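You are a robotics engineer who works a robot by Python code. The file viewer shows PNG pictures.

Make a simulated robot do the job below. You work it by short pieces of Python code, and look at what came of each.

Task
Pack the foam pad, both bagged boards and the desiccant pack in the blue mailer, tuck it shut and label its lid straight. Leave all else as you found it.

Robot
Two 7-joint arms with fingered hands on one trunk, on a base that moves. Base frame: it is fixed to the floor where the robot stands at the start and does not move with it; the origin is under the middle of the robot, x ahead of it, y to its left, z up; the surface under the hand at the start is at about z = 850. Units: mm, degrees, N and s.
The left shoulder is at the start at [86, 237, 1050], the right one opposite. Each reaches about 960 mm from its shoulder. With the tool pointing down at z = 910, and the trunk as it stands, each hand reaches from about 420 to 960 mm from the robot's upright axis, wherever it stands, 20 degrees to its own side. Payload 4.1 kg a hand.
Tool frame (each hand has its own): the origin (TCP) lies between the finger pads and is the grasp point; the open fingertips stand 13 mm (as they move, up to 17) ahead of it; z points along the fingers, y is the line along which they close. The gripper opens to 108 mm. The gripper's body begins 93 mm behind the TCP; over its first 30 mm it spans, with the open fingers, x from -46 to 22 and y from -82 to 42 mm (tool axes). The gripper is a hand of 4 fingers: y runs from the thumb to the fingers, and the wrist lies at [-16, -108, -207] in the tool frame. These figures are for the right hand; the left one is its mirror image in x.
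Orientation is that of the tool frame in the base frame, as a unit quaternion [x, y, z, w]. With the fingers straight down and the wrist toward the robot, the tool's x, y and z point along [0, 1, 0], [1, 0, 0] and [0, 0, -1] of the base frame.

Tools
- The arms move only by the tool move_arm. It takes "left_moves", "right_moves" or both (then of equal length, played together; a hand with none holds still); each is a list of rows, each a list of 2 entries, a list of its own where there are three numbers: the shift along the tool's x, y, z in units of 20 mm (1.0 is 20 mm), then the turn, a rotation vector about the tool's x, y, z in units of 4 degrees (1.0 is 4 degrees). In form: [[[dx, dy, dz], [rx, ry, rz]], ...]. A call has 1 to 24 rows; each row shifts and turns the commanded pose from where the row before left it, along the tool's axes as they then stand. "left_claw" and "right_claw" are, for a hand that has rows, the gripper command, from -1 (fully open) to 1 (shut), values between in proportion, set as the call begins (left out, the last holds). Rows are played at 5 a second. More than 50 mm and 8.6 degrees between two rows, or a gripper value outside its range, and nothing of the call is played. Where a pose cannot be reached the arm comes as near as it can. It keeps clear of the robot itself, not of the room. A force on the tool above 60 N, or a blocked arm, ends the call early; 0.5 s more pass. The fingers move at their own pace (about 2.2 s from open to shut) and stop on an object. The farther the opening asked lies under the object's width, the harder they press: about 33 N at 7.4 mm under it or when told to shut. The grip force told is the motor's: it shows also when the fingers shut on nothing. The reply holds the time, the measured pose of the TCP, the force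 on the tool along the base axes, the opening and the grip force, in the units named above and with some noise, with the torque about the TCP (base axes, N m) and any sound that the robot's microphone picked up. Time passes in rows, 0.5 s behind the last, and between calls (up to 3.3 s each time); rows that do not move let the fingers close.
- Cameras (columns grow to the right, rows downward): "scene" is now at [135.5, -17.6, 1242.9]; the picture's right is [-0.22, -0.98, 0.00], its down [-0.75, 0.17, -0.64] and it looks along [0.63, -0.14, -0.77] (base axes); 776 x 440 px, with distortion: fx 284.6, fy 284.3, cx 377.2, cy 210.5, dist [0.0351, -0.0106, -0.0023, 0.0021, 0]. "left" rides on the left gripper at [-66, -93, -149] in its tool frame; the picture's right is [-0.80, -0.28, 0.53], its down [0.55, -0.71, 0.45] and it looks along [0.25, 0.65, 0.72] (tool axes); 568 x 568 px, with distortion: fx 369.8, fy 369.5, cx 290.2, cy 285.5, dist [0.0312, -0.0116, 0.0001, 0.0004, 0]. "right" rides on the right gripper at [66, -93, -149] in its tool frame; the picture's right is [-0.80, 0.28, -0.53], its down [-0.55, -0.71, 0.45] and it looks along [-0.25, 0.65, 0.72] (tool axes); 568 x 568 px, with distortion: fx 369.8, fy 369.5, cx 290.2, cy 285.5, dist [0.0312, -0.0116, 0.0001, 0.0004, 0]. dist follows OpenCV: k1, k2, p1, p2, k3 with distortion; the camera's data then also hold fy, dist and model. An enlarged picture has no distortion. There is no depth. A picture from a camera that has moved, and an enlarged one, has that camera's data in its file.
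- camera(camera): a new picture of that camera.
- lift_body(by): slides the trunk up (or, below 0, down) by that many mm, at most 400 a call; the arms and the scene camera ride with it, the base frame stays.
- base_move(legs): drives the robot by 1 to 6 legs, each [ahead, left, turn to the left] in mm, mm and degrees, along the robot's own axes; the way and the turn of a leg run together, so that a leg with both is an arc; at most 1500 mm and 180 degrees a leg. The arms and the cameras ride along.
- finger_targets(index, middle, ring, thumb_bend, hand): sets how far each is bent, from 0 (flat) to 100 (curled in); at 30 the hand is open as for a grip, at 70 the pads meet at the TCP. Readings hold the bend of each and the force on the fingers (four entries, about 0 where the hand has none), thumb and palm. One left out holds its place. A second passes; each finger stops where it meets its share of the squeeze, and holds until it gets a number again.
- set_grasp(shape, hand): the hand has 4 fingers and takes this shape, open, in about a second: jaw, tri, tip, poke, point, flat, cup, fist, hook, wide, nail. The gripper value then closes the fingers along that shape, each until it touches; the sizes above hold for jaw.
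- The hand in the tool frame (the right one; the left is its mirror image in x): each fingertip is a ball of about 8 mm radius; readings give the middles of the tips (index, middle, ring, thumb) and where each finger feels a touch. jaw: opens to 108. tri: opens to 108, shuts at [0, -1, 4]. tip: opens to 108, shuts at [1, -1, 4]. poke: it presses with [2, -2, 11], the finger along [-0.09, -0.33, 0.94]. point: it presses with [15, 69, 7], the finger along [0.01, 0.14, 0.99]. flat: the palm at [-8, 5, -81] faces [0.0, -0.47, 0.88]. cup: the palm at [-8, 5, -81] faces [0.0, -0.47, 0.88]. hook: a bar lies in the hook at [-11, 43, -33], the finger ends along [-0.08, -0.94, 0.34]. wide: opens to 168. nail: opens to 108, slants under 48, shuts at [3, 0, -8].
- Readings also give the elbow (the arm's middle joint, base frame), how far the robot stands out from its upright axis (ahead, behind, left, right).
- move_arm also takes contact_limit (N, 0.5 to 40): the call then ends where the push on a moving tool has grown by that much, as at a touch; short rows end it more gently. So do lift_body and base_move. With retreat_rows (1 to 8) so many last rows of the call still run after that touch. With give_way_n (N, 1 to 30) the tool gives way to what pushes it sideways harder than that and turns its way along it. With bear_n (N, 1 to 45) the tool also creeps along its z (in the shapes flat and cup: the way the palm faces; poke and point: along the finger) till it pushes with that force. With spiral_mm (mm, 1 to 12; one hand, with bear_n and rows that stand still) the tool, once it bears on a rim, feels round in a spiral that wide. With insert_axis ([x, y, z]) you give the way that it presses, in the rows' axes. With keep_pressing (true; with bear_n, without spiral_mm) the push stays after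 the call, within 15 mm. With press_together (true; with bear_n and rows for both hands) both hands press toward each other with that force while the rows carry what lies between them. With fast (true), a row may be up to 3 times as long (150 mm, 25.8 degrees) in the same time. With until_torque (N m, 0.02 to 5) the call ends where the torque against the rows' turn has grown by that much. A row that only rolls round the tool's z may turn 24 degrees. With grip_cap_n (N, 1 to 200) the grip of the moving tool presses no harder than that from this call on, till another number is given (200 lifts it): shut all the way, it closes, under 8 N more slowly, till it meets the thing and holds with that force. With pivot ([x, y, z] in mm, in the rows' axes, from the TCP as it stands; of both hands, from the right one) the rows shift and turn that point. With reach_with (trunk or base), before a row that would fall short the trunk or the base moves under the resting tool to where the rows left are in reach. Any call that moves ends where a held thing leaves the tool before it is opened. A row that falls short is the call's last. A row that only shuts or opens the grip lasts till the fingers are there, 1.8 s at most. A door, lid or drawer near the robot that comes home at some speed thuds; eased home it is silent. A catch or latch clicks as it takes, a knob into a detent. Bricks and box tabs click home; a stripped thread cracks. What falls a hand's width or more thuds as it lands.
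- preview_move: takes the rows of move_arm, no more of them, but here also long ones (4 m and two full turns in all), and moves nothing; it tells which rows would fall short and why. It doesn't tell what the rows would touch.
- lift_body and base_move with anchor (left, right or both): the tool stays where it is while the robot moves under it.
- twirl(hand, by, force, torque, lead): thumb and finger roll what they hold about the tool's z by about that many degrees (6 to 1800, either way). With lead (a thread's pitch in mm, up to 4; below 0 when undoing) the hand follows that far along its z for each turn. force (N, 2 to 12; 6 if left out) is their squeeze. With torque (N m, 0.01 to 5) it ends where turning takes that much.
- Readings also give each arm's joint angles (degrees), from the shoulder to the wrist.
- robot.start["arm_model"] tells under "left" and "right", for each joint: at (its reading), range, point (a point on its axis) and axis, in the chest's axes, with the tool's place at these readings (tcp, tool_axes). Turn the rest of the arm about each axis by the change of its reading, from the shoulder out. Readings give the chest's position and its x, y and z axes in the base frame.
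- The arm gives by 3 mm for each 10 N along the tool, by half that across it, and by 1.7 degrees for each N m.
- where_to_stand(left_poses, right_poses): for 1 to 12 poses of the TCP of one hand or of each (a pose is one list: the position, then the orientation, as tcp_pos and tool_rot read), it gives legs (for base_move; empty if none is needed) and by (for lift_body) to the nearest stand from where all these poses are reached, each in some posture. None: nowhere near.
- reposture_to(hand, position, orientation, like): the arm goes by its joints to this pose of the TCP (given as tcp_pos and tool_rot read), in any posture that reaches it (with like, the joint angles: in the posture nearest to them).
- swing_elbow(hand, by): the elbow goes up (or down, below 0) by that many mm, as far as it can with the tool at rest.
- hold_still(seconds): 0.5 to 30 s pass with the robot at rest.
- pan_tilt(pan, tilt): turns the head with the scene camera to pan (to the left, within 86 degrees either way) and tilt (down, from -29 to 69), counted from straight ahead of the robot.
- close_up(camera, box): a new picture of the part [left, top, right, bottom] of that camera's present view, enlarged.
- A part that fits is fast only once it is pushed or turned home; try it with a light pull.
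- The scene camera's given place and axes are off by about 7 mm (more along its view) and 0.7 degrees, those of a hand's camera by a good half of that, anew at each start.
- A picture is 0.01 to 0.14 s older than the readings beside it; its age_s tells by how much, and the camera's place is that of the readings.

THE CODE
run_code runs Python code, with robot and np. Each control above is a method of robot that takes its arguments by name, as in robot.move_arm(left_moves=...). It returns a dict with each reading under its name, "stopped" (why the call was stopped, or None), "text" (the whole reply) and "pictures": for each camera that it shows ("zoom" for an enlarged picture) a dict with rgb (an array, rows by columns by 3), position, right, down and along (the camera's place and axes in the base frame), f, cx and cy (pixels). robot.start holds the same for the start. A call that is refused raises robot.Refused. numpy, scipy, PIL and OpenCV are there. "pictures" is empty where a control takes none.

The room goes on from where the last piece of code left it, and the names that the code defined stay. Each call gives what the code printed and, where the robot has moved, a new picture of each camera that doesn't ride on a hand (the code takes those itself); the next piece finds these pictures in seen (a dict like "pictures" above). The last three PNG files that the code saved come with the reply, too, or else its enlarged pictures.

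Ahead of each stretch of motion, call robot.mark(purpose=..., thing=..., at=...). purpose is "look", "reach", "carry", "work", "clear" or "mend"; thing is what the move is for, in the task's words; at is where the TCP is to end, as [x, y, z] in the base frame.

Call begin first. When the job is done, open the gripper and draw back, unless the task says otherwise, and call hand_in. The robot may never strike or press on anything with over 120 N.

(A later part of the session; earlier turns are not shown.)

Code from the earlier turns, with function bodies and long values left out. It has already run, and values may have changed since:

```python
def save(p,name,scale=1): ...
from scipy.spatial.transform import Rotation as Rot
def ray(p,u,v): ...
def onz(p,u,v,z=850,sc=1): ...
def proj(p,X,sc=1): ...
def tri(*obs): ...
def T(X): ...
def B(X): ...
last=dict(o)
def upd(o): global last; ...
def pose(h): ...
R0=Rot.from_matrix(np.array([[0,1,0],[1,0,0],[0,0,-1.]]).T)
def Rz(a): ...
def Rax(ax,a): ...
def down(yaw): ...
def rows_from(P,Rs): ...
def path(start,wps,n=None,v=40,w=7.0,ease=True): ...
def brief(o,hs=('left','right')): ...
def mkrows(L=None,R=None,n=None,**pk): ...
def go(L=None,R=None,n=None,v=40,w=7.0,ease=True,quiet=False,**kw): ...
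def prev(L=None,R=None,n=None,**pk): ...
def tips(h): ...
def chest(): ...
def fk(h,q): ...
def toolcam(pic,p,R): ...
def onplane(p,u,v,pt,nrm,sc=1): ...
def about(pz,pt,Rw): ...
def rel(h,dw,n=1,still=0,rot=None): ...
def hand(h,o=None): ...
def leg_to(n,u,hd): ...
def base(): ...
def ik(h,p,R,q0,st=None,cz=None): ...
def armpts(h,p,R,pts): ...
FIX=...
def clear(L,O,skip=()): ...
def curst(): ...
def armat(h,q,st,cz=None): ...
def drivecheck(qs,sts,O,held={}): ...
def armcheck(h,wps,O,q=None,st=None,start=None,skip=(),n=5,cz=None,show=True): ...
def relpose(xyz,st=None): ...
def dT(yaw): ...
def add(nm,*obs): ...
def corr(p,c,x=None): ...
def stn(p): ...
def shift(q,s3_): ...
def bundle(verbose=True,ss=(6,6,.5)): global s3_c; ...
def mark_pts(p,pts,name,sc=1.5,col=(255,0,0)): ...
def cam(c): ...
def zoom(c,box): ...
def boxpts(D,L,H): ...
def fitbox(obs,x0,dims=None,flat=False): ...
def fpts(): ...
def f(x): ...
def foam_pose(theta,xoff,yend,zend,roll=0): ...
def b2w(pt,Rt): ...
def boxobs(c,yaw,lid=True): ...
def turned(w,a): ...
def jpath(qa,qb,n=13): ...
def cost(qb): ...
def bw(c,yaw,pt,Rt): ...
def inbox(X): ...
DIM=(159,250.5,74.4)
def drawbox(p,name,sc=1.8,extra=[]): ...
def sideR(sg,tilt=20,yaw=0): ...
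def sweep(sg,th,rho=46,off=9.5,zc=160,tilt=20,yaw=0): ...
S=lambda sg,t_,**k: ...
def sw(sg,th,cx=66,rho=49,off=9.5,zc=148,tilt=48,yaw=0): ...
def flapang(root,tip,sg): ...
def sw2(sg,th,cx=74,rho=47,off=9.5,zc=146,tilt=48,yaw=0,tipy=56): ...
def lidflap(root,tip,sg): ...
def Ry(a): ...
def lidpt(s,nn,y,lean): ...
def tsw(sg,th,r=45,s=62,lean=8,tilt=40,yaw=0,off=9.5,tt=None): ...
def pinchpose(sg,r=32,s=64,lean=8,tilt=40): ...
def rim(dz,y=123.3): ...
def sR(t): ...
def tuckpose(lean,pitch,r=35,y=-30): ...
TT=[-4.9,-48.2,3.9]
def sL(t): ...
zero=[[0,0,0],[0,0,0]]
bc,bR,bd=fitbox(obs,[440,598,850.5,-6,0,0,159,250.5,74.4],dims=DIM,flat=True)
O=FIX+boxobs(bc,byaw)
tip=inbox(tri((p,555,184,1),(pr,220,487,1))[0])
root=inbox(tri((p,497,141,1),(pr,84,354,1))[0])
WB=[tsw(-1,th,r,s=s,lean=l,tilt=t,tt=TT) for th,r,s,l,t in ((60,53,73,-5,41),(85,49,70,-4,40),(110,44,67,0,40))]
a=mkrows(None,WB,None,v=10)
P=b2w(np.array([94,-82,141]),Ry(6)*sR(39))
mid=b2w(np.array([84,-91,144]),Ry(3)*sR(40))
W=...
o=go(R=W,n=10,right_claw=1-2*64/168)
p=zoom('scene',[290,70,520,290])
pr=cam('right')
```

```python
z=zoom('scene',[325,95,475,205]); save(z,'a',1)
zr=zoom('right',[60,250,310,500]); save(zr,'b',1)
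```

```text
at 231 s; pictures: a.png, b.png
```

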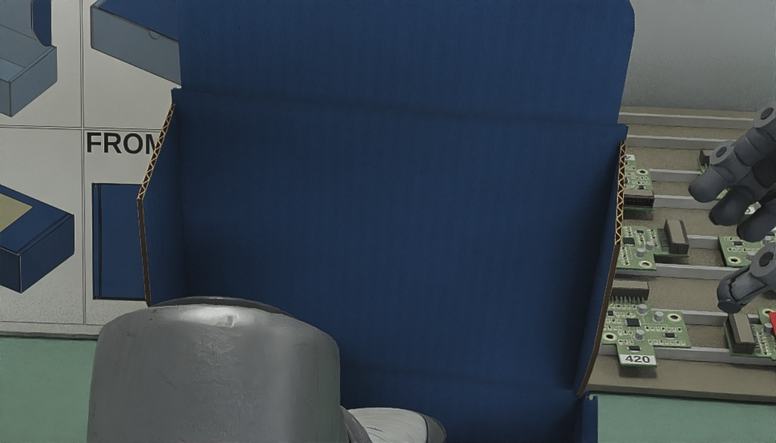

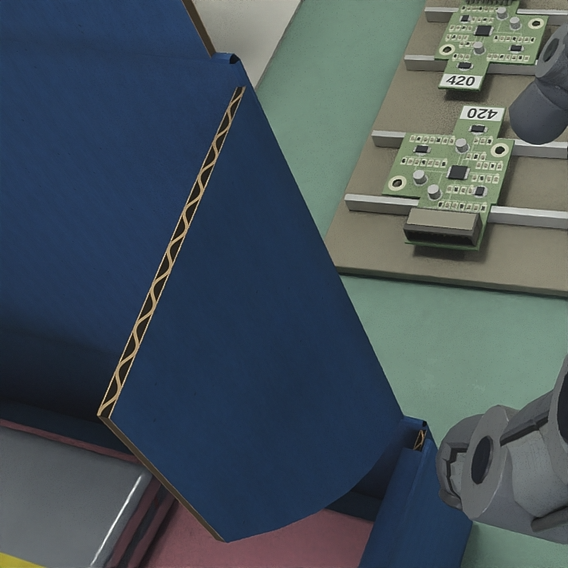

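```python
tipR=tri((z,619,241,1),(zr,104,416,1)); rootR=tri((z,623,141,1),(zr,241,88,1)); print(tipR,rootR)
tipR=inbox(tipR[0]); rootR=inbox(rootR[0]); print(tipR,rootR,lidflap(rootR,tipR,-1))
# left flap from the scene picture only: same x as right flap
ex=B(bc+bR.apply([1,0,0]))-B(bc)
for nm,uv,X in (('tipL',(141,199),tipR),('rootL',(173,105),rootR)):
    o_,d_=ray(z,*uv); P0=B(bc+bR.apply(X)); t=(P0-o_)@ex/(d_@ex); print(nm,inbox(o_+t*d_))
print(inbox(tri((z,597,396,1),(zr,432,428,1))[0]))
```

```text
(array([ 599.1,  288. , 1054.1]), [1.5, 1.5]) (array([ 656.4,  259.7, 1070.7]), [1.1, 1.1])
[  29.6 -114.1  203.6] [  93.5 -112.6  220.2] (np.float64(6.1), np.float64(88.1), np.float64(123.3), np.float64(61.8))
tipL [ 29.6 112.5 201.5]
rootL [ 93.5 113.3 219.3]
[  83.8 -124.7   72.2]
at 231 s; pictures: none, as the robot has not moved
```

```python
pp,RR=pose('left'); gl=inbox(pp); Rg=b2w(gl,Rot.identity())[1].inv()*RR
nc=np.array([468.,620.,850.5]); ny=0.0
WL=[b2w(gl+[0,0,4.5],Rg), bw(nc,ny,gl+[0,0,4.5],Rg)]
WR=[b2w(np.array([100,-165,260]),sR(62)),bw(nc,ny,np.array([95,-110,335]),sR(80)),bw(nc,ny,np.array([95,0,340]),Ry(6)*R0)]
O2=FIX+boxobs(nc,ny)
armcheck('left',WL,O2,skip=('mailer',)); q=armcheck('right',WR,O2,skip=('mailer',))
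rr=path(pose('right'),WR,v=32)
lr=rel('left',[0,0,4.5],1)+path(WL[0],[WL[1]],n=8)
lr=lr+[zero]*(len(rr)-len(lr)); rr=rr+[zero]*(len(lr)-len(rr))
print(len(lr),robot.preview_move(left_moves=lr,right_moves=rr)['text'])
```

```text
left T [358.1 562.3 909.4] q [  54.   32.  -59.  136.   32. -100.   92.] err 0.0 elbow [253. 949. 959.] (60, 'fing', 'table')
left T [390.1 573.5 909.4] q [  54.   32.  -58.  132.   31. -101.   94.] err 0.0 elbow [255. 948. 962.] (64, 'fing', 'table')
right T [ 520.9  423.9 1110.5] q [  97.   73.  -79.   96.  -88.   52. -115.] err 0.0 elbow [ 184.   75. 1271.] (19, 'fing', 'lid')
right T [ 563.   510.  1185.5] q [ 111.   52.  -82.   73.  -87.   70. -129.] err 0.0 elbow [ 251.  203. 1328.] (36, 'fing', 'tuck')
right T [ 563.   620.  1190.5] q [ 117.   31.  -85.   51.  -85.   81. -134.] err 0.0 elbow [ 277.  347. 1342.] (50, 'fing', 'tuck')
12 every row is in reach
left fingertips at the last pose, as now bent (base frame): [[567.0, 381.0, 908.0], [576.0, 403.0, 901.0], [582.0, 419.0, 903.0], [559.0, 398.0, 905.0]]
right fingertips at the last pose, as now bent (base frame): [[786.0, 374.0, 1182.0], [780.0, 356.0, 1182.0], [774.0, 339.0, 1186.0], [705.0, 390.0, 1191.0]]
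at 231 s; pictures: scene
```

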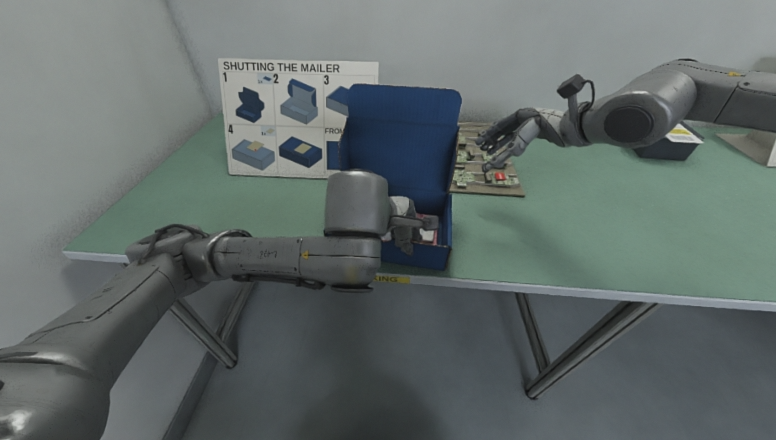

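```python
robot.mark(purpose='mend',thing='blue mailer (slid back square to its place)',at=list(WL[1][0]))
o=upd(robot.move_arm(left_moves=lr,right_moves=rr,right_claw=1-2*44/168)); brief(o)
bc=nc.copy(); bR=Rz(0.0); byaw=0; O=FIX+boxobs(bc,byaw)
p=zoom('scene',[280,50,510,270]); save(p,'a',1)
pr=cam('right'); save(pr,'b',1)
pl=cam('left'); save(pl,'c',1)
```

```text
t 234.2 stopped: None
left T [390.7 572.8 906.6] base [569.3 395.7 906.6] F_T [ 0.8 -1.   0.2] w 0.1 gf 25.0 ff [12.4, 5.1, 2.1, 0.1, 19.8, 0.1] J [54.5, 31.5, -58.2, 132.7, 30.4, -101.9, 94.2]
right T [ 562.   621.2 1189.4] base [ 746.6  379.9 1189.4] F_T [-0.1  0.6  0.6] w 43.8 gf 0.0 ff [0.0, 0.1, 0.0, 0.2, 0.0, 0.1] J [117.3, 31.8, -84.0, 53.6, -85.4, 81.5, -133.2]
  >> left joints allow a turn about the tool's z of: [270.0, -60.0]
  >> right joints allow a turn about the tool's z of: [60.0, -30.0]
at 234 s; pictures: scene, a.png, b.png, c.png
```

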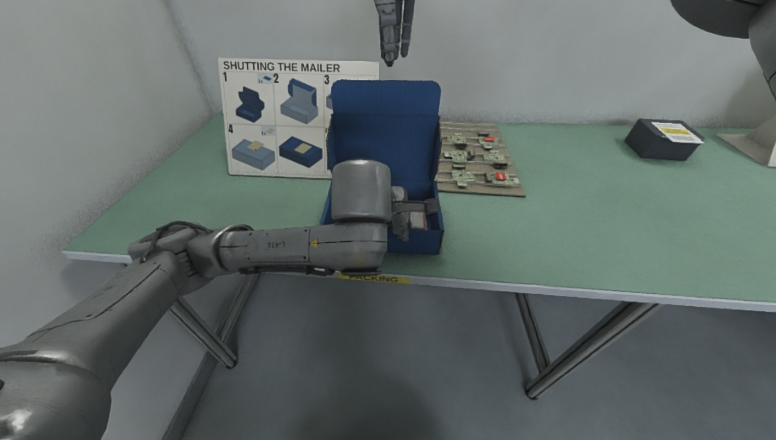

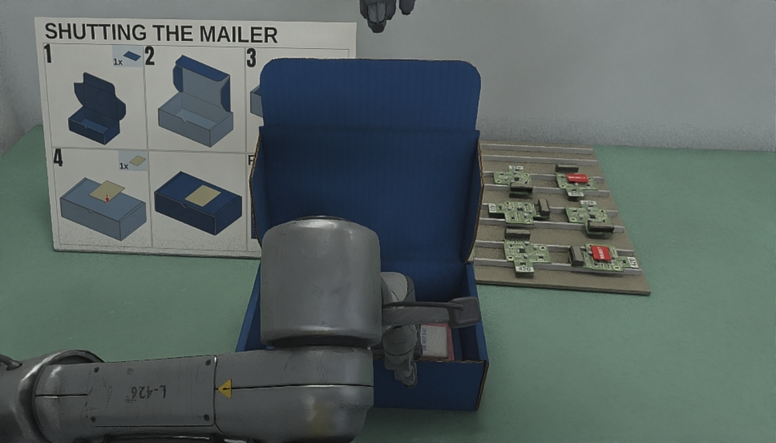

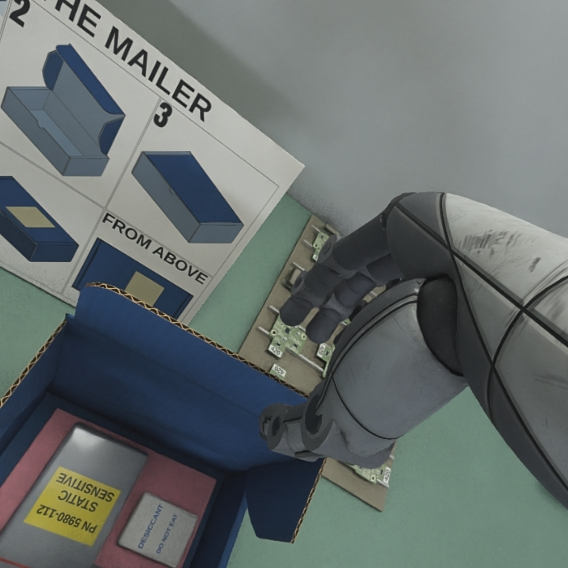

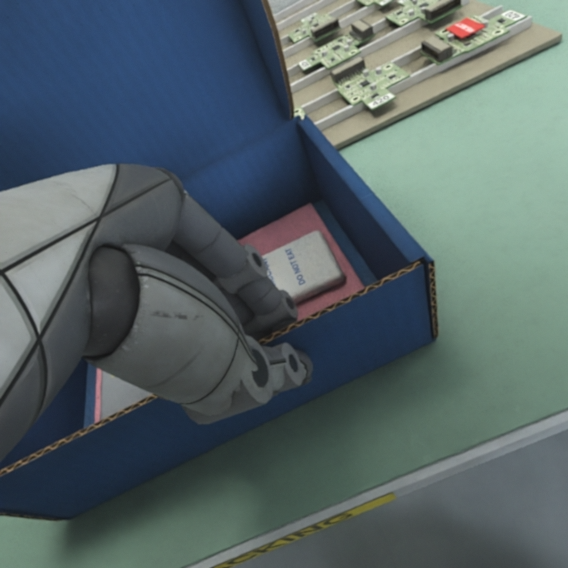

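```python
def mkRrim(ti,tt):
    return Rot.align_vectors([[1,0,0],sL(45).apply([0,0,1])],[(ti-tt)/np.linalg.norm(ti-tt),[0,0,1]],weights=[100,1])[0]
ti=np.array([-9.5,27.5,4.2]); tt=np.array([2.5,-29,3.0]); Rrim=mkRrim(ti,tt)
def rim(dz,y=123.3,x=-6): return b2w(np.array([x,y,82.4+dz])-Rrim.apply(tt),Rrim)
WL=[b2w(np.array([-78,-46,82]),sL(76)),b2w(np.array([-76,-15,106]),sL(72)),b2w(np.array([-66,70,112]),sL(58)),b2w(np.array([-30,128,108]),sL(48)),rim(16,127),rim(9,124)]
armcheck('left',WL,O,skip=('mailer',))
lr=[zero]*2+path(pose('left'),WL,v=34)
robot.mark(purpose='reach',thing='blue mailer (middle of left rim, to hold it)',at=list(rim(0)[0]))
o=upd(robot.move_arm(left_moves=lr,left_claw=1-2*40/168)); brief(o)
print(last['left_fingertips'],[inbox(t).round(1) for t in tips('left')])
p=zoom('scene',[300,160,470,275]); save(p,'a',1)
pl=cam('left'); save(pl,'b',1)
pr=cam('right'); save(pr,'c',1)
```

```text
left T [390.  574.  932.5] q [  57.   32.  -55.  133.   35. -104.   94.] err 0.0 elbow [266. 943. 973.] (64, 'upper', 'table')
left T [392.  605.  956.5] q [  54.   37.  -49.  136.   39. -101.   93.] err 0.0 elbow [252. 978. 976.] (70, 'fing', 'lid')
left T [402.  690.  962.5] q [ 38.  49. -32. 140.  45. -82.  85.] err 0.0 elbow [ 162. 1073.  949.] (60, 'fing', 'lid')
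left T [438.  748.  958.5] q [ 28.  53. -21. 132.  56. -67.  75.] err 0.0 elbow [ 109. 1106.  940.] (24, 'fing', 'lid')
left T [490.8 752.1 948.9] q [ 33.  49. -23. 123.  54. -71.  83.] err 0.0 elbow [ 141. 1081.  937.] (-25, 'fing', 'lid')
left T [490.8 749.1 941.9] q [ 33.  48. -23. 123.  53. -70.  83.] err 0.0 elbow [ 140. 1079.  933.] (-25, 'fing', 'lid')
t 239.3 stopped: None
left T [489.6 748.9 941.9] base [724.6 525.  941.9] F_T [ 0.3  1.  -0.4] w 38.7 gf 0.1 ff [0.3, 0.7, 0.0, 0.0, 0.0, 0.0] J [33.0, 49.2, -23.8, 123.9, 52.6, -69.8, 84.0]
right T [ 560.5  621.3 1189.9] base [ 745.3  380.5 1189.9] F_T [-0.1  0.3 -0.3] w 43.8 gf 0.0 ff [0.1, 0.0, 0.0, 0.0, 0.1, 0.0] J [117.3, 31.8, -84.0, 53.5, -85.4, 81.6, -133.4]
  >> left joints allow a turn about the tool's z of: [230.0, -100.0]
[[-8.1, 27.1, 4.5], [9.5, 28.0, 3.4], [27.3, 27.1, -0.3], [2.2, -28.0, 3.3]] [array([ 49.9, 124.6,  90.2]), array([ 47.1, 137.6,  78.6]), array([ 42.4, 152.3,  69. ]), array([ -6.1, 123.6,  91.3])]
at 239 s; pictures: scene, a.png, b.png, c.png
```

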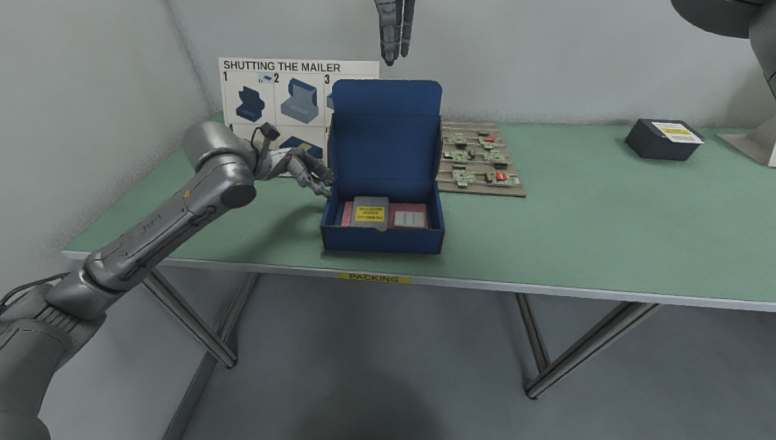

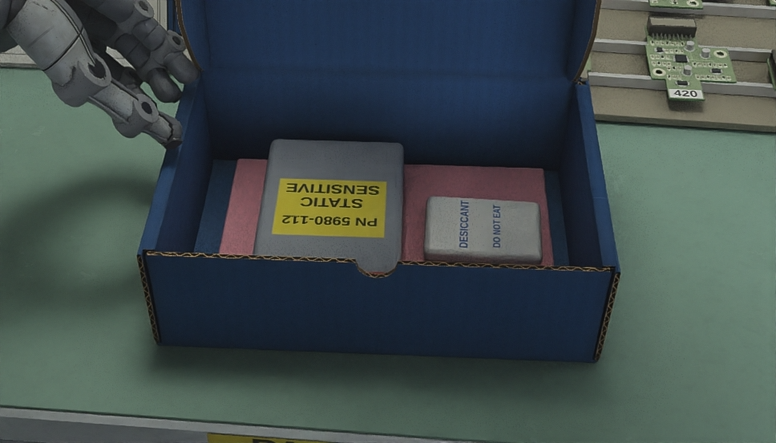

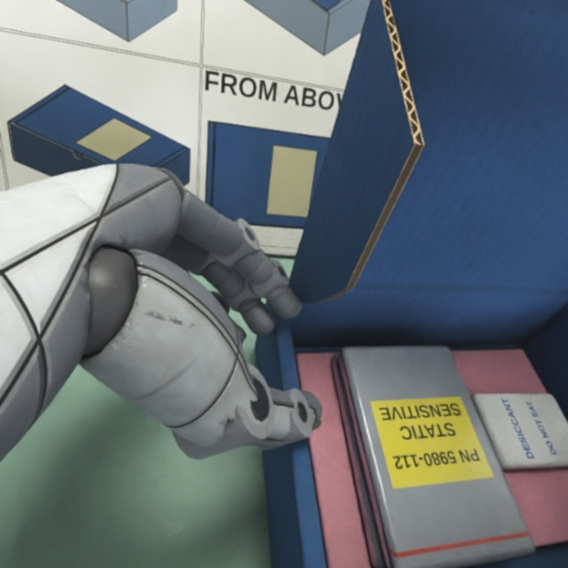

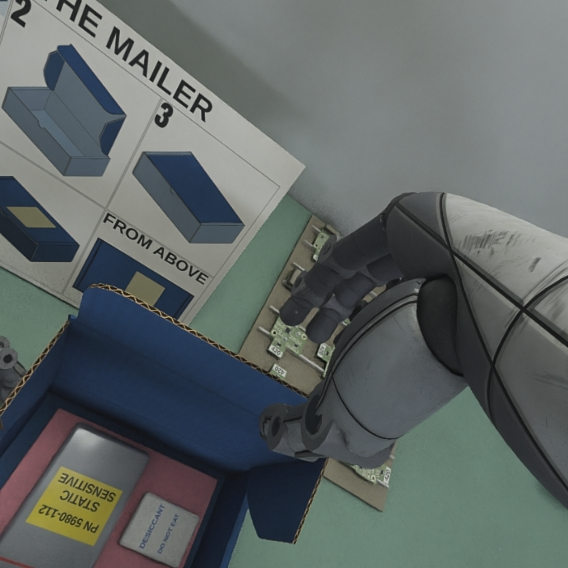

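```python
obs=[('FLt',p,138,253,1),('FRt',p,621,270,1),('FLb',p,157,344,1),('FRb',p,599,361,1),('BRt',p,589,85,1)]
bc,bR,bd=fitbox(obs,[468,620,850.5,0,0,0,159,250.5,74.4],dims=DIM,flat=True)
byaw=bR.as_euler('xyz',degrees=True)[2]; O=FIX+boxobs(bc,byaw)
print([inbox(t).round(1) for t in tips('left')],last['left_touch'])
for uv in ((268,450),(292,450),(277,520),(310,520),(258,350),(285,350)): print(uv,inbox(onplane(pl,*uv,B([0,0,924.9]),[0,0,1])))
z=zoom('scene',[310,65,460,175]); save(z,'a',1)
zr=zoom('right',[0,260,340,568]); save(zr,'b',1)
```

```text
fit [465.9 619.6 850.5   1.7   0.    0.  159.  250.5  74.4] rms mm 0.73
[array([ 55.7, 123.4,  90.2]), array([ 53.3, 136.5,  78.6]), array([ 49. , 151.3,  69. ]), array([ -0.4, 124.1,  91.3])] [[-14.0, 28.9, 8.8], [7.0, 26.3, 13.1], None, None]
(268, 450) [ -9.4 137.2  74.4]
(292, 450) [-10.3 126.3  74.4]
(277, 520) [-35.8 136.   74.4]
(310, 520) [-37.3 122.4  74.4]
(258, 350) [ 39.8 137.8  74.4]
(285, 350) [ 39.6 123.3  74.4]
at 239 s; pictures: a.png, b.png
```

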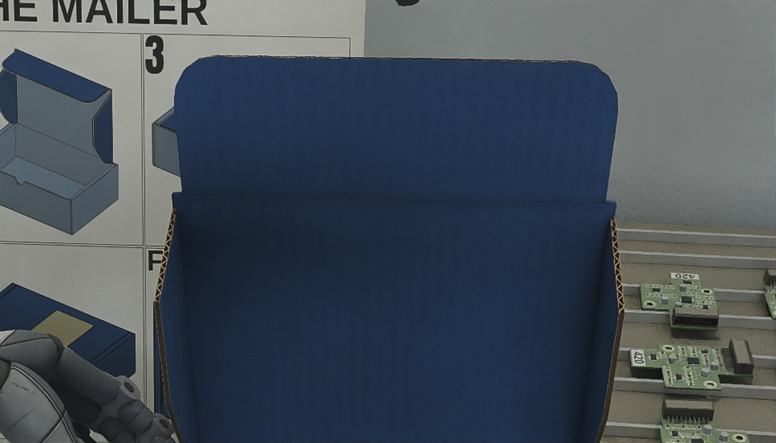

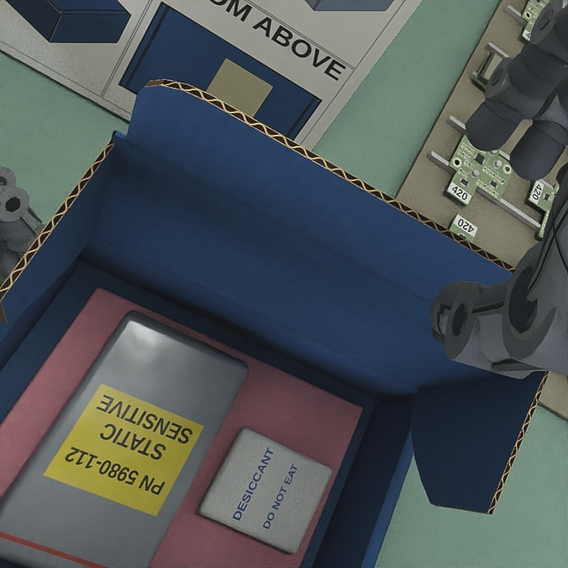

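```python
z1=zoom('left',[210,250,400,568]); 
pts=[B(bc+bR.apply([x,y,74.4])) for x in (-40,-10,20,50,79) for y in (115,125.25)]
mark_pts(z1,pts,'a',1)
z2=zoom('scene',[295,155,365,225]); mark_pts(z2,pts+list(tips('left')),'b',1)
# tuck top edge
for uv in ((200,103),(400,205),(480,250)): print(inbox(onplane(zr,*uv,B([0,0,850.5+296.5]),[0,0,1])))
print(inbox(tri((z,173,208,1),(zr,112,143,1))[0]),tri((z,173,208,1),(zr,112,143,1))[1])
```

```text
[ 97.2  85.2 296.5]
[100.3  10.5 296.5]
[100.4 -24.5 296.5]
[ 93.4 111.4 221.9] [1.5, 1.5]
at 239 s; pictures: a.png, b.png
```

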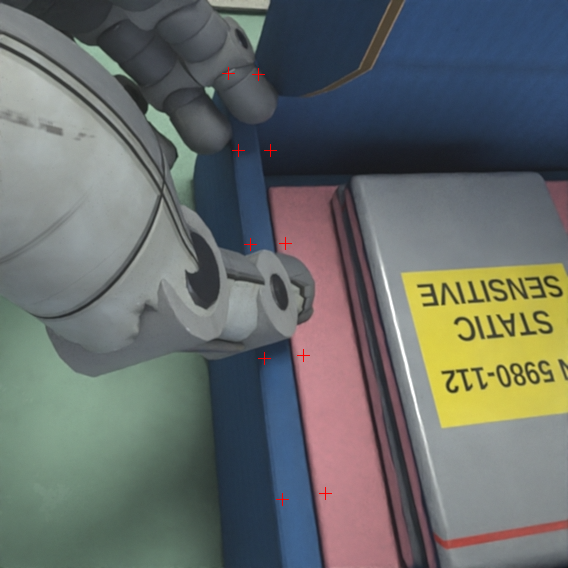

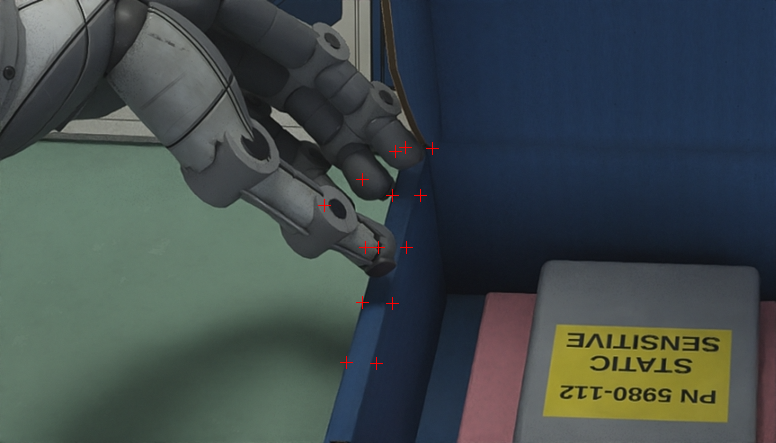

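```python
d=B(bc+bR.apply([-3,3.0,-15.0]))-B(bc)
lr=rel('left',d*[1,1,0.15],1)+rel('left',d*[0,0,0.85],4)
G=b2w(lidpt(205,0,0,5.7),Ry(3)*R0)
rr=path(pose('right'),[G],n=5)
robot.mark(purpose='reach',thing='tuck flap of the mailer lid',at=list(G[0]))
o=upd(robot.move_arm(left_moves=lr,right_moves=rr,right_claw=1-2*30/168)); brief(o)
print([inbox(t).round(1) for t in tips('left')],last['left_touch'],[inbox(t).round(1) for t in tips('right')])
def tuckpose(lean,th,pitch,r=46,y=0):
    C=lidpt(155,0,y,lean); a=np.radians(th-lean); tip=C+r*np.array([-np.sin(a),0,np.cos(a)]); Rt=Ry(-pitch)*R0
    return b2w(tip-Rt.apply([0,0,3.5]),Rt)
WT=[tuckpose(7,10,14),tuckpose(9,30,30),tuckpose(12,55,44),tuckpose(15,80,56),tuckpose(18,104,66)]
q=armcheck('right',WT,O,skip=('lid','tuck'))
a=mkrows(None,WT,None,v=14,w=5); print(len(a['right_moves']),robot.preview_move(**a)['text'])
p=zoom('scene',[280,50,510,270]); save(p,'a',1)
pr=cam('right'); save(pr,'b',1)
pl=cam('left'); save(pl,'c',1)
```

```text
t 241.5 stopped: None
left T [487.1 752.3 935.9] base [723.4 529.  935.9] F_T [ 1.2  0.9 18.2] w 40.2 gf 0.1 ff [3.7, 0.0, 0.1, 0.0, 12.9, 0.0] J [31.6, 49.4, -23.5, 123.7, 52.8, -68.6, 83.3]
right T [ 566.   622.1 1127.9] base [ 750.7  379.2 1127.9] F_T [-0.4 -0.  -0.6] w 31.9 gf 0.1 ff [0.0, 0.0, 0.0, 0.1, 0.0, 0.0] J [113.9, 33.6, -87.1, 62.3, -88.8, 73.8, -127.6]
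  >> left joints allow a turn about the tool's z of: [230.0, -100.0]
  >> right joints allow a turn about the tool's z of: [70.0, -30.0]
[array([ 54.5, 127.1,  84.6]), array([ 50.8, 139.7,  72.5]), array([ 46.5, 154.5,  62.7]), array([ -2.8, 127.4,  85.4])] [[-5.7, 29.1, 13.6], None, None, [8.1, -29.9, 12.1]] [array([123.4,   7.9, 272.5]), array([123.4, -10.1, 272.1]), array([122.7, -28. , 275.8]), array([ 76.2,  -1. , 275.1])]
right T [ 559.5  622.4 1128.2] q [ 117.   38.  -91.   80. -106.   66. -107.] err 0.0 elbow [ 268.  302. 1349.] (109, 'fing', 'cardL')
right T [ 549.9  622.1 1124.1] q [ 119.   39.  -94.   95. -127.   69.  -86.] err 0.0 elbow [ 261.  300. 1361.] (131, 'fing', 'cardL')
right T [ 542.3  621.9 1112.8] q [ 118.   36.  -97.  106. -146.   79.  -70.] err 0.0 elbow [ 268.  313. 1352.] (154, 'fing', 'cardL')
right T [ 539.4  621.8 1096.1] q [ 116.   32. -101.  111. -161.   91.  -61.] err 0.0 elbow [ 282.  336. 1330.] (131, 'thumb', 'mailer')
right T [ 542.7  621.9 1077. ] q [ 122.   21. -117.  109. -163.   98.  -42.] err 0.0 elbow [ 270.  416. 1342.] (97, 'fore', 'mailer')
16 every row is in reach
right fingertips at the last pose, as now bent (base frame): [[744.0, 392.0, 1097.0], [738.0, 374.0, 1097.0], [729.0, 359.0, 1099.0], [722.0, 389.0, 1055.0]]
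at 242 s; pictures: scene, a.png, b.png, c.png
```

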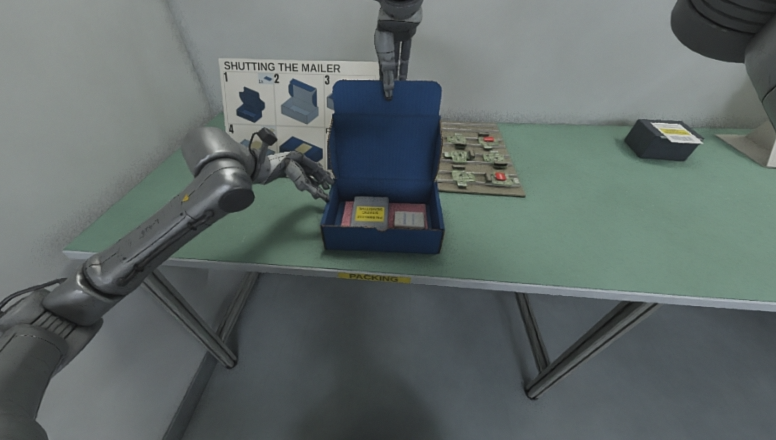

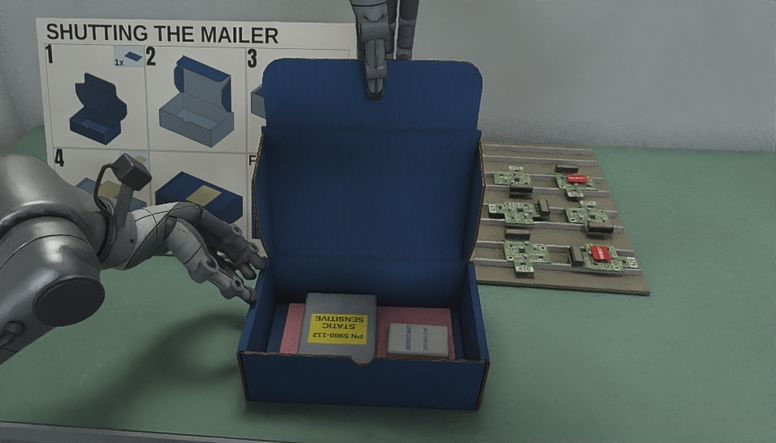

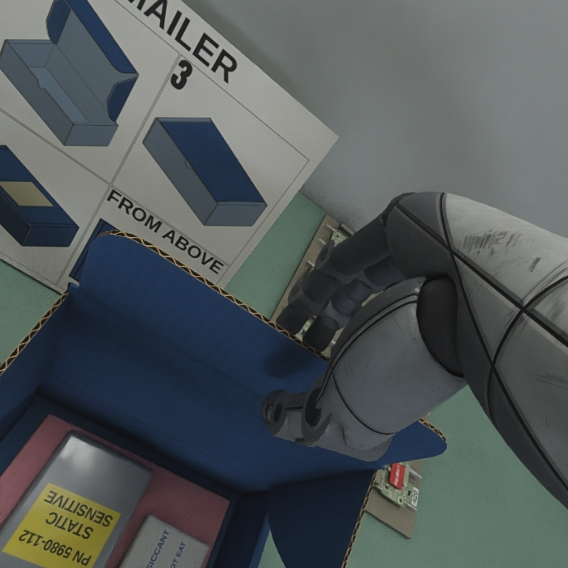

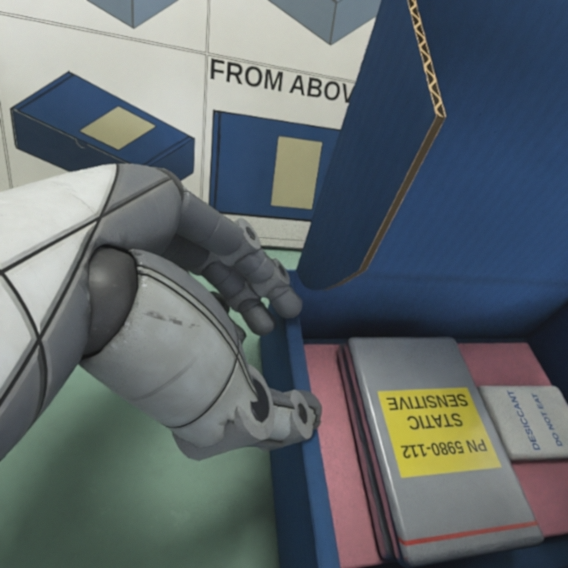

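```python
WT=[tuckpose(7,8,16),tuckpose(9,28,32),tuckpose(12,55,45)]
robot.mark(purpose='work',thing='tuck flap of the mailer lid',at=list(tuckpose(20,104,62)[0]))
o=upd(robot.move_arm(right_moves=[zero],right_claw=1,grip_cap_n=24)); brief(o,['right'])
o=go(R=WT,v=12,w=5); brief(o,['left'])
print([inbox(t).round(1) for t in tips('right')],last['right_touch'],last['right_torque'])
p=zoom('scene',[280,50,510,270]); save(p,'a',1)
pr=cam('right'); save(pr,'b',1)
pl=cam('left'); save(pl,'c',1)
```

```text
t 243.4 stopped: None
right T [ 566.2  621.6 1127.5] base [ 750.7  378.7 1127.5] F_T [ 0.4 -0.2 -0.6] w 1.5 gf 23.7 ff [8.2, 2.5, 3.4, 0.0, 14.1, 0.0] J [113.9, 33.6, -87.1, 62.4, -88.8, 73.7, -127.6]
  >> right joints allow a turn about the tool's z of: [70.0, -30.0]
t 246.3 stopped: None
right T [ 541.2  620.8 1121.8] base [ 727.1  386.9 1121.8] F_T [-0.7 -5.5 12.7] w 0.0 gf 24.2 ff [14.4, 5.6, 8.2, 0.1, 22.4, 0.0] J [120.2, 36.6, -97.9, 107.0, -146.3, 79.4, -68.2]
  >> right joints allow a turn about the tool's z of: [320.0, -140.0]
t 246.3 stopped: None
left T [487.  752.3 935.7] base [723.3 529.1 935.7] F_T [ 0.7  3.2 14.5] w 39.3 gf 0.0 ff [9.6, 0.0, 0.0, 0.0, 5.0, 0.1] J [31.3, 49.3, -23.5, 123.6, 52.1, -68.0, 82.7]
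  >> right joints allow a turn about the tool's z of: [320.0, -140.0]
[array([ 82. ,   7.4, 271.1]), array([ 82. , -11.1, 272.4]), array([ 79.5, -28.7, 273.5]), array([ 70.4,   0.3, 263.3])] [[9.7, 0.8, 3.6], [-10.6, 0.0, 1.8], [-26.4, 0.1, 0.3], [0.7, -4.2, 3.3]] [-0.11, 0.06, 0.12]
at 246 s; pictures: scene, a.png, b.png, c.png
```

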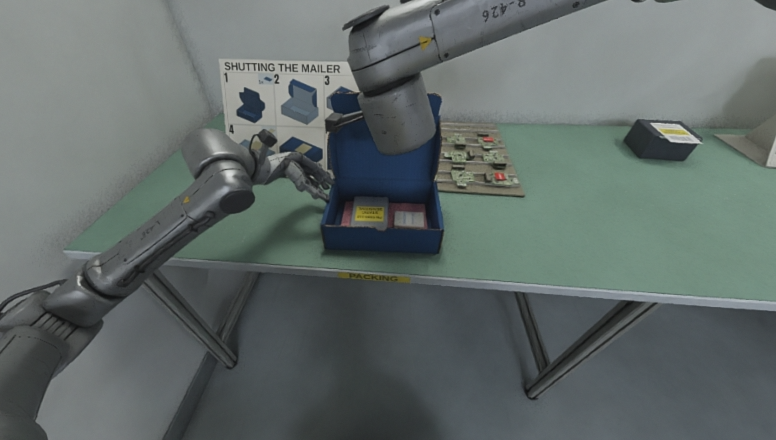

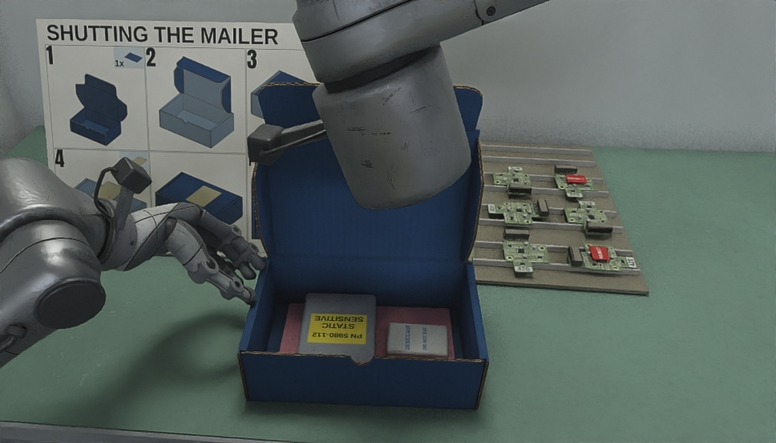

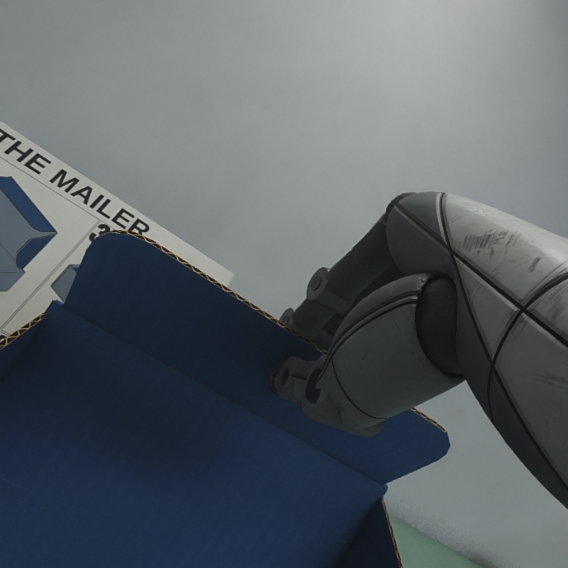

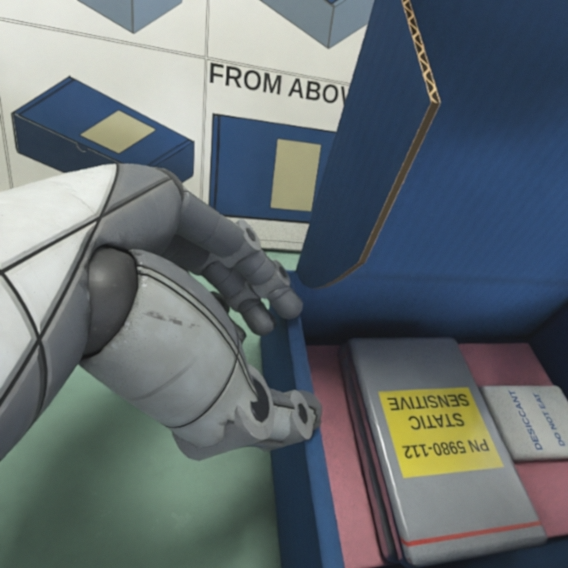

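```python
o=upd(robot.hold_still(seconds=0.5)); brief(o)
pp,RR=pose('right'); Rb=b2w([0,0,0],Rot.identity())[1].inv()*RR
print(inbox(pp),inbox(WT[-1][0]),np.degrees((RR.inv()*WT[-1][1]).as_rotvec()),last['chest position'],last['right_elbow'])
def twolink(X,r=46):
    v=np.array([X[0]-78,X[2]-74.5]); d=np.linalg.norm(v); th=np.arccos(np.clip((d*d-155**2-r*r)/(2*155*r),-1,1))
    be=np.arctan2(r*np.sin(th),155+r*np.cos(th)); return round(np.degrees(np.arctan2(v[0],v[1])+be),1),round(np.degrees(th),1)
print(twolink(inbox(pp+RR.apply([0,-2,3.5]))))
pr=cam('right')
for nm,uv in (('creaseL',(50,300)),('creaseR',(386,484))):
    for y in (109,-109):
        ey=B(bc+bR.apply([0,1,0]))-B(bc); print(nm,y,inbox(onplane(pr,*uv,B(bc+bR.apply([0,y,0])),ey)))
```

```text
t 246.8 stopped: None
left T [487.  752.3 935.7] base [723.3 529.1 935.7] F_T [-0.3  1.5 14.4] w 39.9 gf 0.1 ff [8.9, 0.1, 0.1, 0.1, 6.1, 0.0] J [31.3, 49.3, -23.6, 123.6, 52.1, -68.0, 82.7]
right T [ 541.3  620.9 1121.6] base [ 727.2  386.9 1121.6] F_T [-0.7 -5.7 12. ] w 0.0 gf 23.7 ff [14.5, 5.6, 7.6, 0.0, 21.9, 0.0] J [120.2, 36.6, -97.9, 107.0, -146.4, 79.5, -68.2]
[ 75.4  -1.  271.1] [ 76.4  -0.  262.2] [ 0.5 -0.5  0.2] [70.6, 597.6, 1127.6] [358.6, 199.7, 1362.2]
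(np.float64(8.3), np.float64(39.5))
creaseL 109 [ 80.8 109.  235.7]
creaseL -109 [-802.5 -109.   604. ]
creaseR 109 [-154.  109.  333.]
creaseR -109 [  96.5 -109.   231.4]
at 247 s; pictures: scene
```

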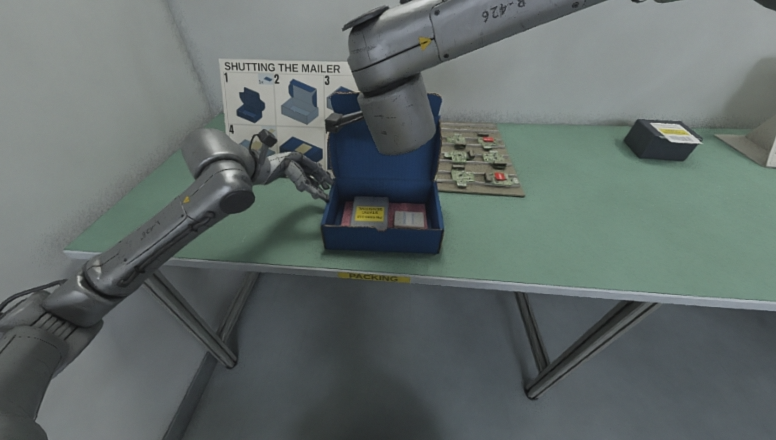

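```python
W0=WT[-1]
WT2=[tuckpose(15,80,56),tuckpose(19,106,64)]
rr=path(W0,WT2,v=9,w=4); print(len(rr))
o=upd(robot.move_arm(right_moves=rr)); brief(o)
pp,RR=pose('right'); print(inbox(pp),inbox(WT2[-1][0]),twolink(inbox(pp+RR.apply([0,-2,3.5]))),last['right_touch'],last['right_torque'])
p=zoom('scene',[280,50,510,270]); save(p,'a',1)
pr=cam('right'); save(pr,'b',1)
pl=cam('left'); save(pl,'c',1)
```

```text
7
t 248.7 stopped: None
left T [487.1 754.5 933.9] base [724.2 531.1 933.9] F_T [ 0.6  3.  12.3] w 39.5 gf 0.1 ff [7.6, 0.1, 0.1, 0.0, 9.4, 0.1] J [31.6, 49.4, -23.6, 123.7, 52.3, -68.8, 83.5]
right T [ 544.3  621.2 1081.1] base [ 730.1  386.1 1081.1] F_T [ 0.5 -4.   9.7] w 0.0 gf 24.0 ff [19.9, 5.7, 4.4, 0.0, 20.9, 0.0] J [120.7, 23.9, -113.6, 110.3, -164.6, 97.9, -46.5]
  >> right joints allow a turn about the tool's z of: [310.0, -20.0]
[ 78.4  -0.8 230.6] [ 79.4   0.  225. ] (np.float64(18.2), np.float64(101.3)) [[8.4, -2.0, 5.9], [-8.9, 0.5, 5.8], [-26.9, -1.3, 0.7], [1.0, -5.8, -0.7]] [-0.13, -0.22, 0.07]
at 249 s; pictures: scene, a.png, b.png, c.png
```

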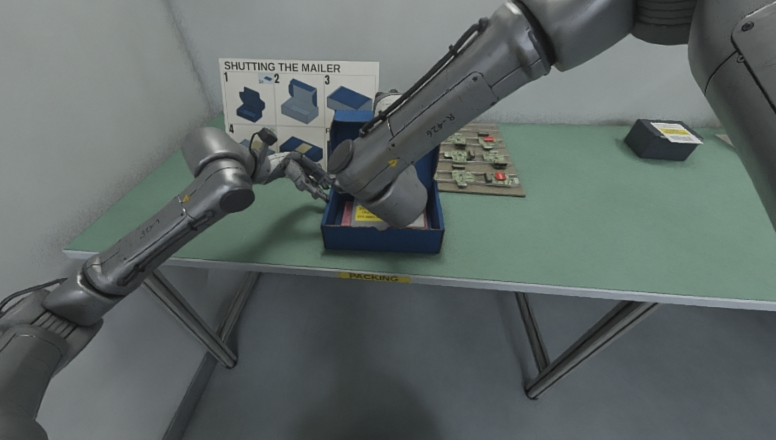

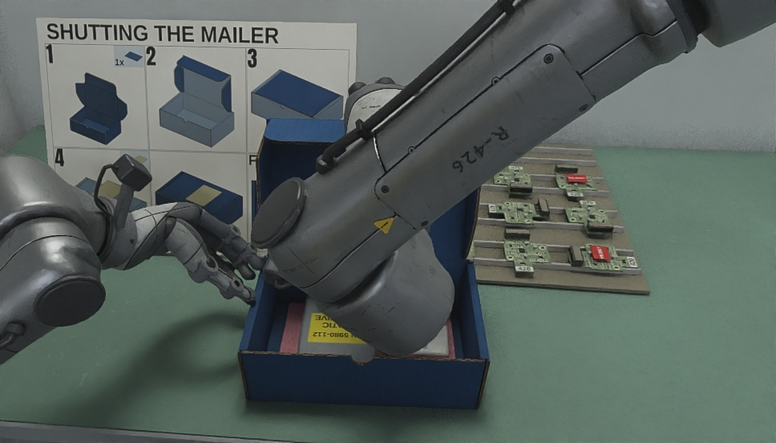

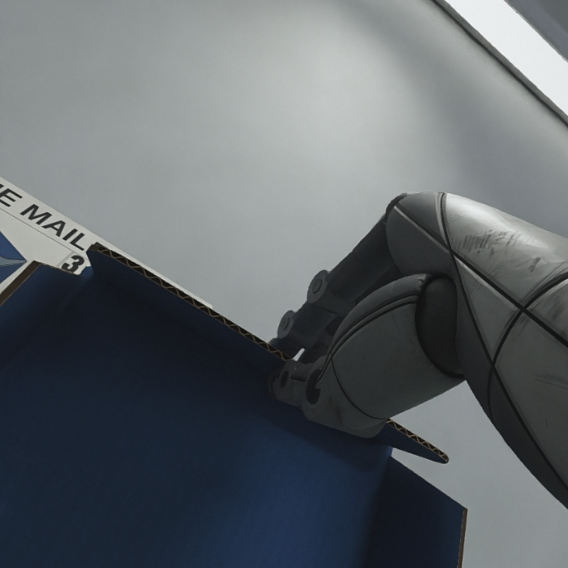

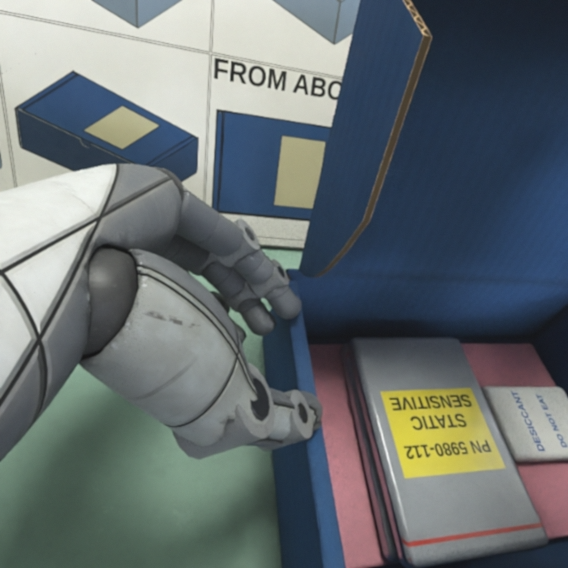

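```python
def fpose(lean,s,pitch=0,op=106,y=0,off=9.5):
    F=lidpt(s,-off,y,lean); Rt=Ry(-pitch)*R0
    return b2w(F-Rt.apply([0,op/2+8,4]),Rt)
W0=WT2[-1]
WU=[b2w(np.array([80,0,238]),Ry(-54)*R0),b2w(np.array([76,0,236]),Ry(-30)*R0),fpose(10,141,-3,off=19)]
print([inbox(w[0]).round(0) for w in WU])
rr=[zero]*2+path(W0,WU,v=20,w=6.5)
d=B(bc+bR.apply([0,-2.0,-1.0]))-B(bc)
lr=[zero]*4+rel('left',d,2); lr+= [zero]*(len(rr)-len(lr))
robot.mark(purpose='reach',thing='lid of the blue mailer',at=list(WU[-1][0]))
o=upd(robot.move_arm(left_moves=lr,right_moves=rr,right_claw=1-2*106/168)); brief(o)
print(inbox(pose('right')[0]),[inbox(t).round(1) for t in tips('right')],[inbox(t).round(1) for t in tips('left')])
p=zoom('scene',[280,50,510,270]); save(p,'a',1)
pr=cam('right'); save(pr,'b',1)
pl=cam('left'); save(pl,'c',1)
```

```text
[array([ 80.,  -0., 238.]), array([ 76.,   0., 236.]), array([ 60.,  -0., 217.])]
t 255.1 stopped: None
left T [487.6 752.7 934.1] base [724.  529.2 934.1] F_T [ 0.2  4.8 12.8] w 41.8 gf 0.0 ff [12.0, 0.0, 0.0, 0.1, 2.3, 0.0] J [31.2, 49.1, -23.7, 124.0, 51.1, -68.2, 83.3]
right T [ 526.3  623.  1070.2] base [ 713.9  394.3 1070.2] F_T [0.1 0.1 0.6] w 103.4 gf 0.0 ff [0.0, 0.0, 0.1, 0.0, 0.0, 0.0] J [118.5, 36.0, -100.5, 76.6, -85.0, 63.1, -115.5]
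  >> left joints allow a turn about the tool's z of: [230.0, -100.0]
  >> right joints allow a turn about the tool's z of: [90.0, -40.0]
[ 60.4   1.6 219.7] [array([119.4,  10.8, 211.3]), array([121.5,  -8.6, 212. ]), array([121. , -25.6, 215.7]), array([  0.1,  -5.1, 221.1])] [array([ 55.4, 126.5,  84.2]), array([ 51.6, 140.3,  71.3]), array([ 47.5, 155. ,  61.5]), array([ -1.4, 129. ,  84. ])]
at 255 s; pictures: scene, a.png, b.png, c.png
```

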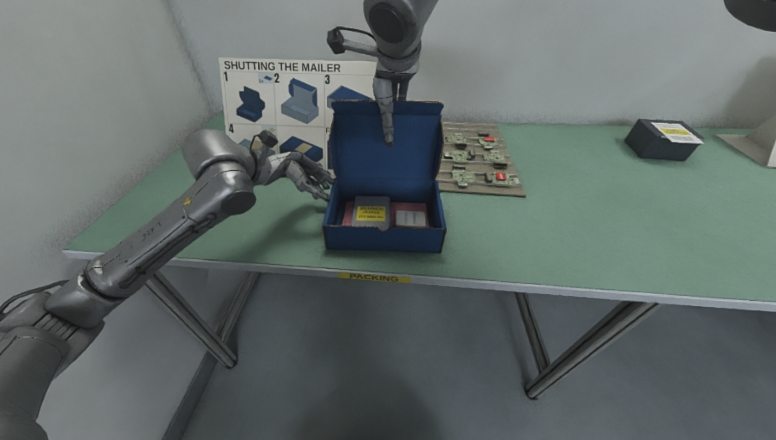

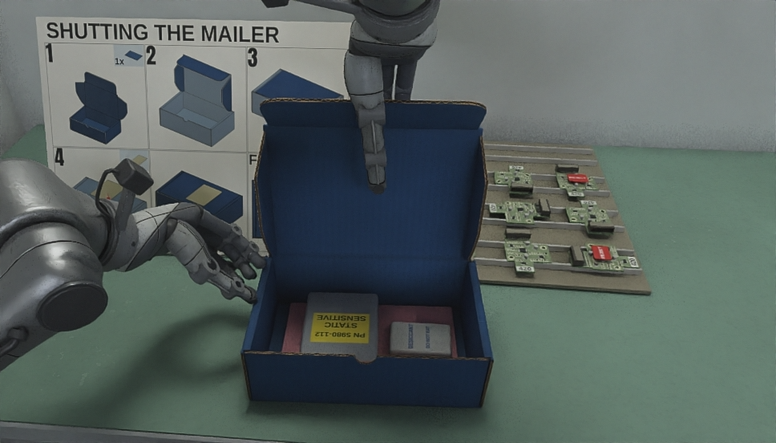

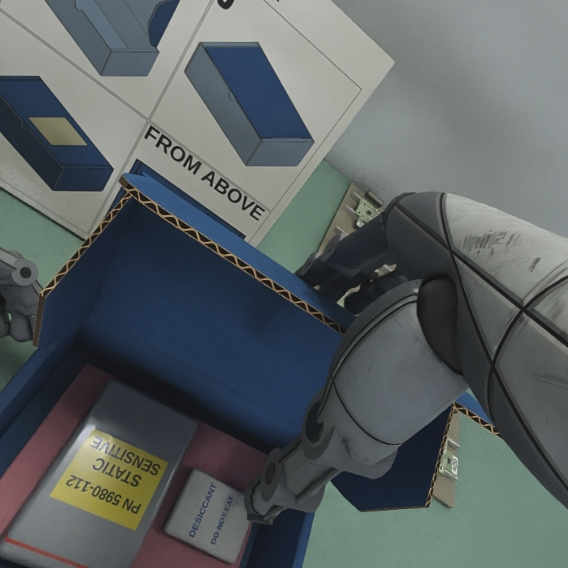

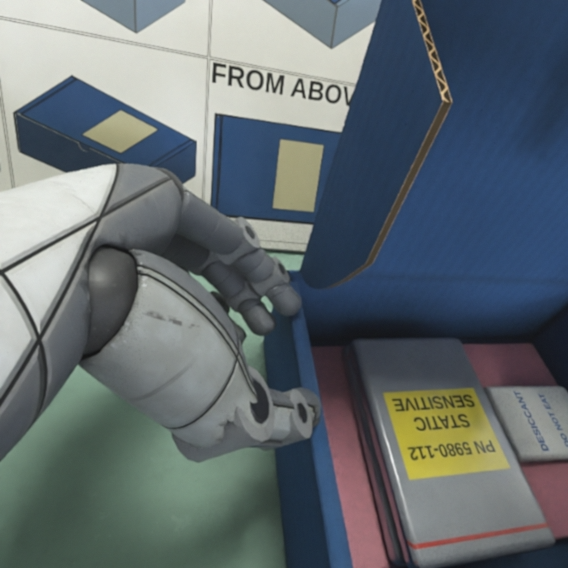

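```python
z=zoom('scene',[300,160,470,275]); save(z,'a',1)
z1=zoom('left',[210,250,400,568]); save(z1,'b',1)
z2=zoom('scene',[295,155,365,225]); save(z2,'c',1)
print(last['left_touch'],last['left_fingertips'])
```

```text
[[-5.4, 31.1, 12.6], None, None, [5.6, -29.0, 11.6]] [[-9.7, 28.5, 4.2], [9.5, 28.0, 3.4], [27.3, 27.1, -0.3], [2.1, -27.1, 1.7]]
at 255 s; pictures: a.png, b.png, c.png
```

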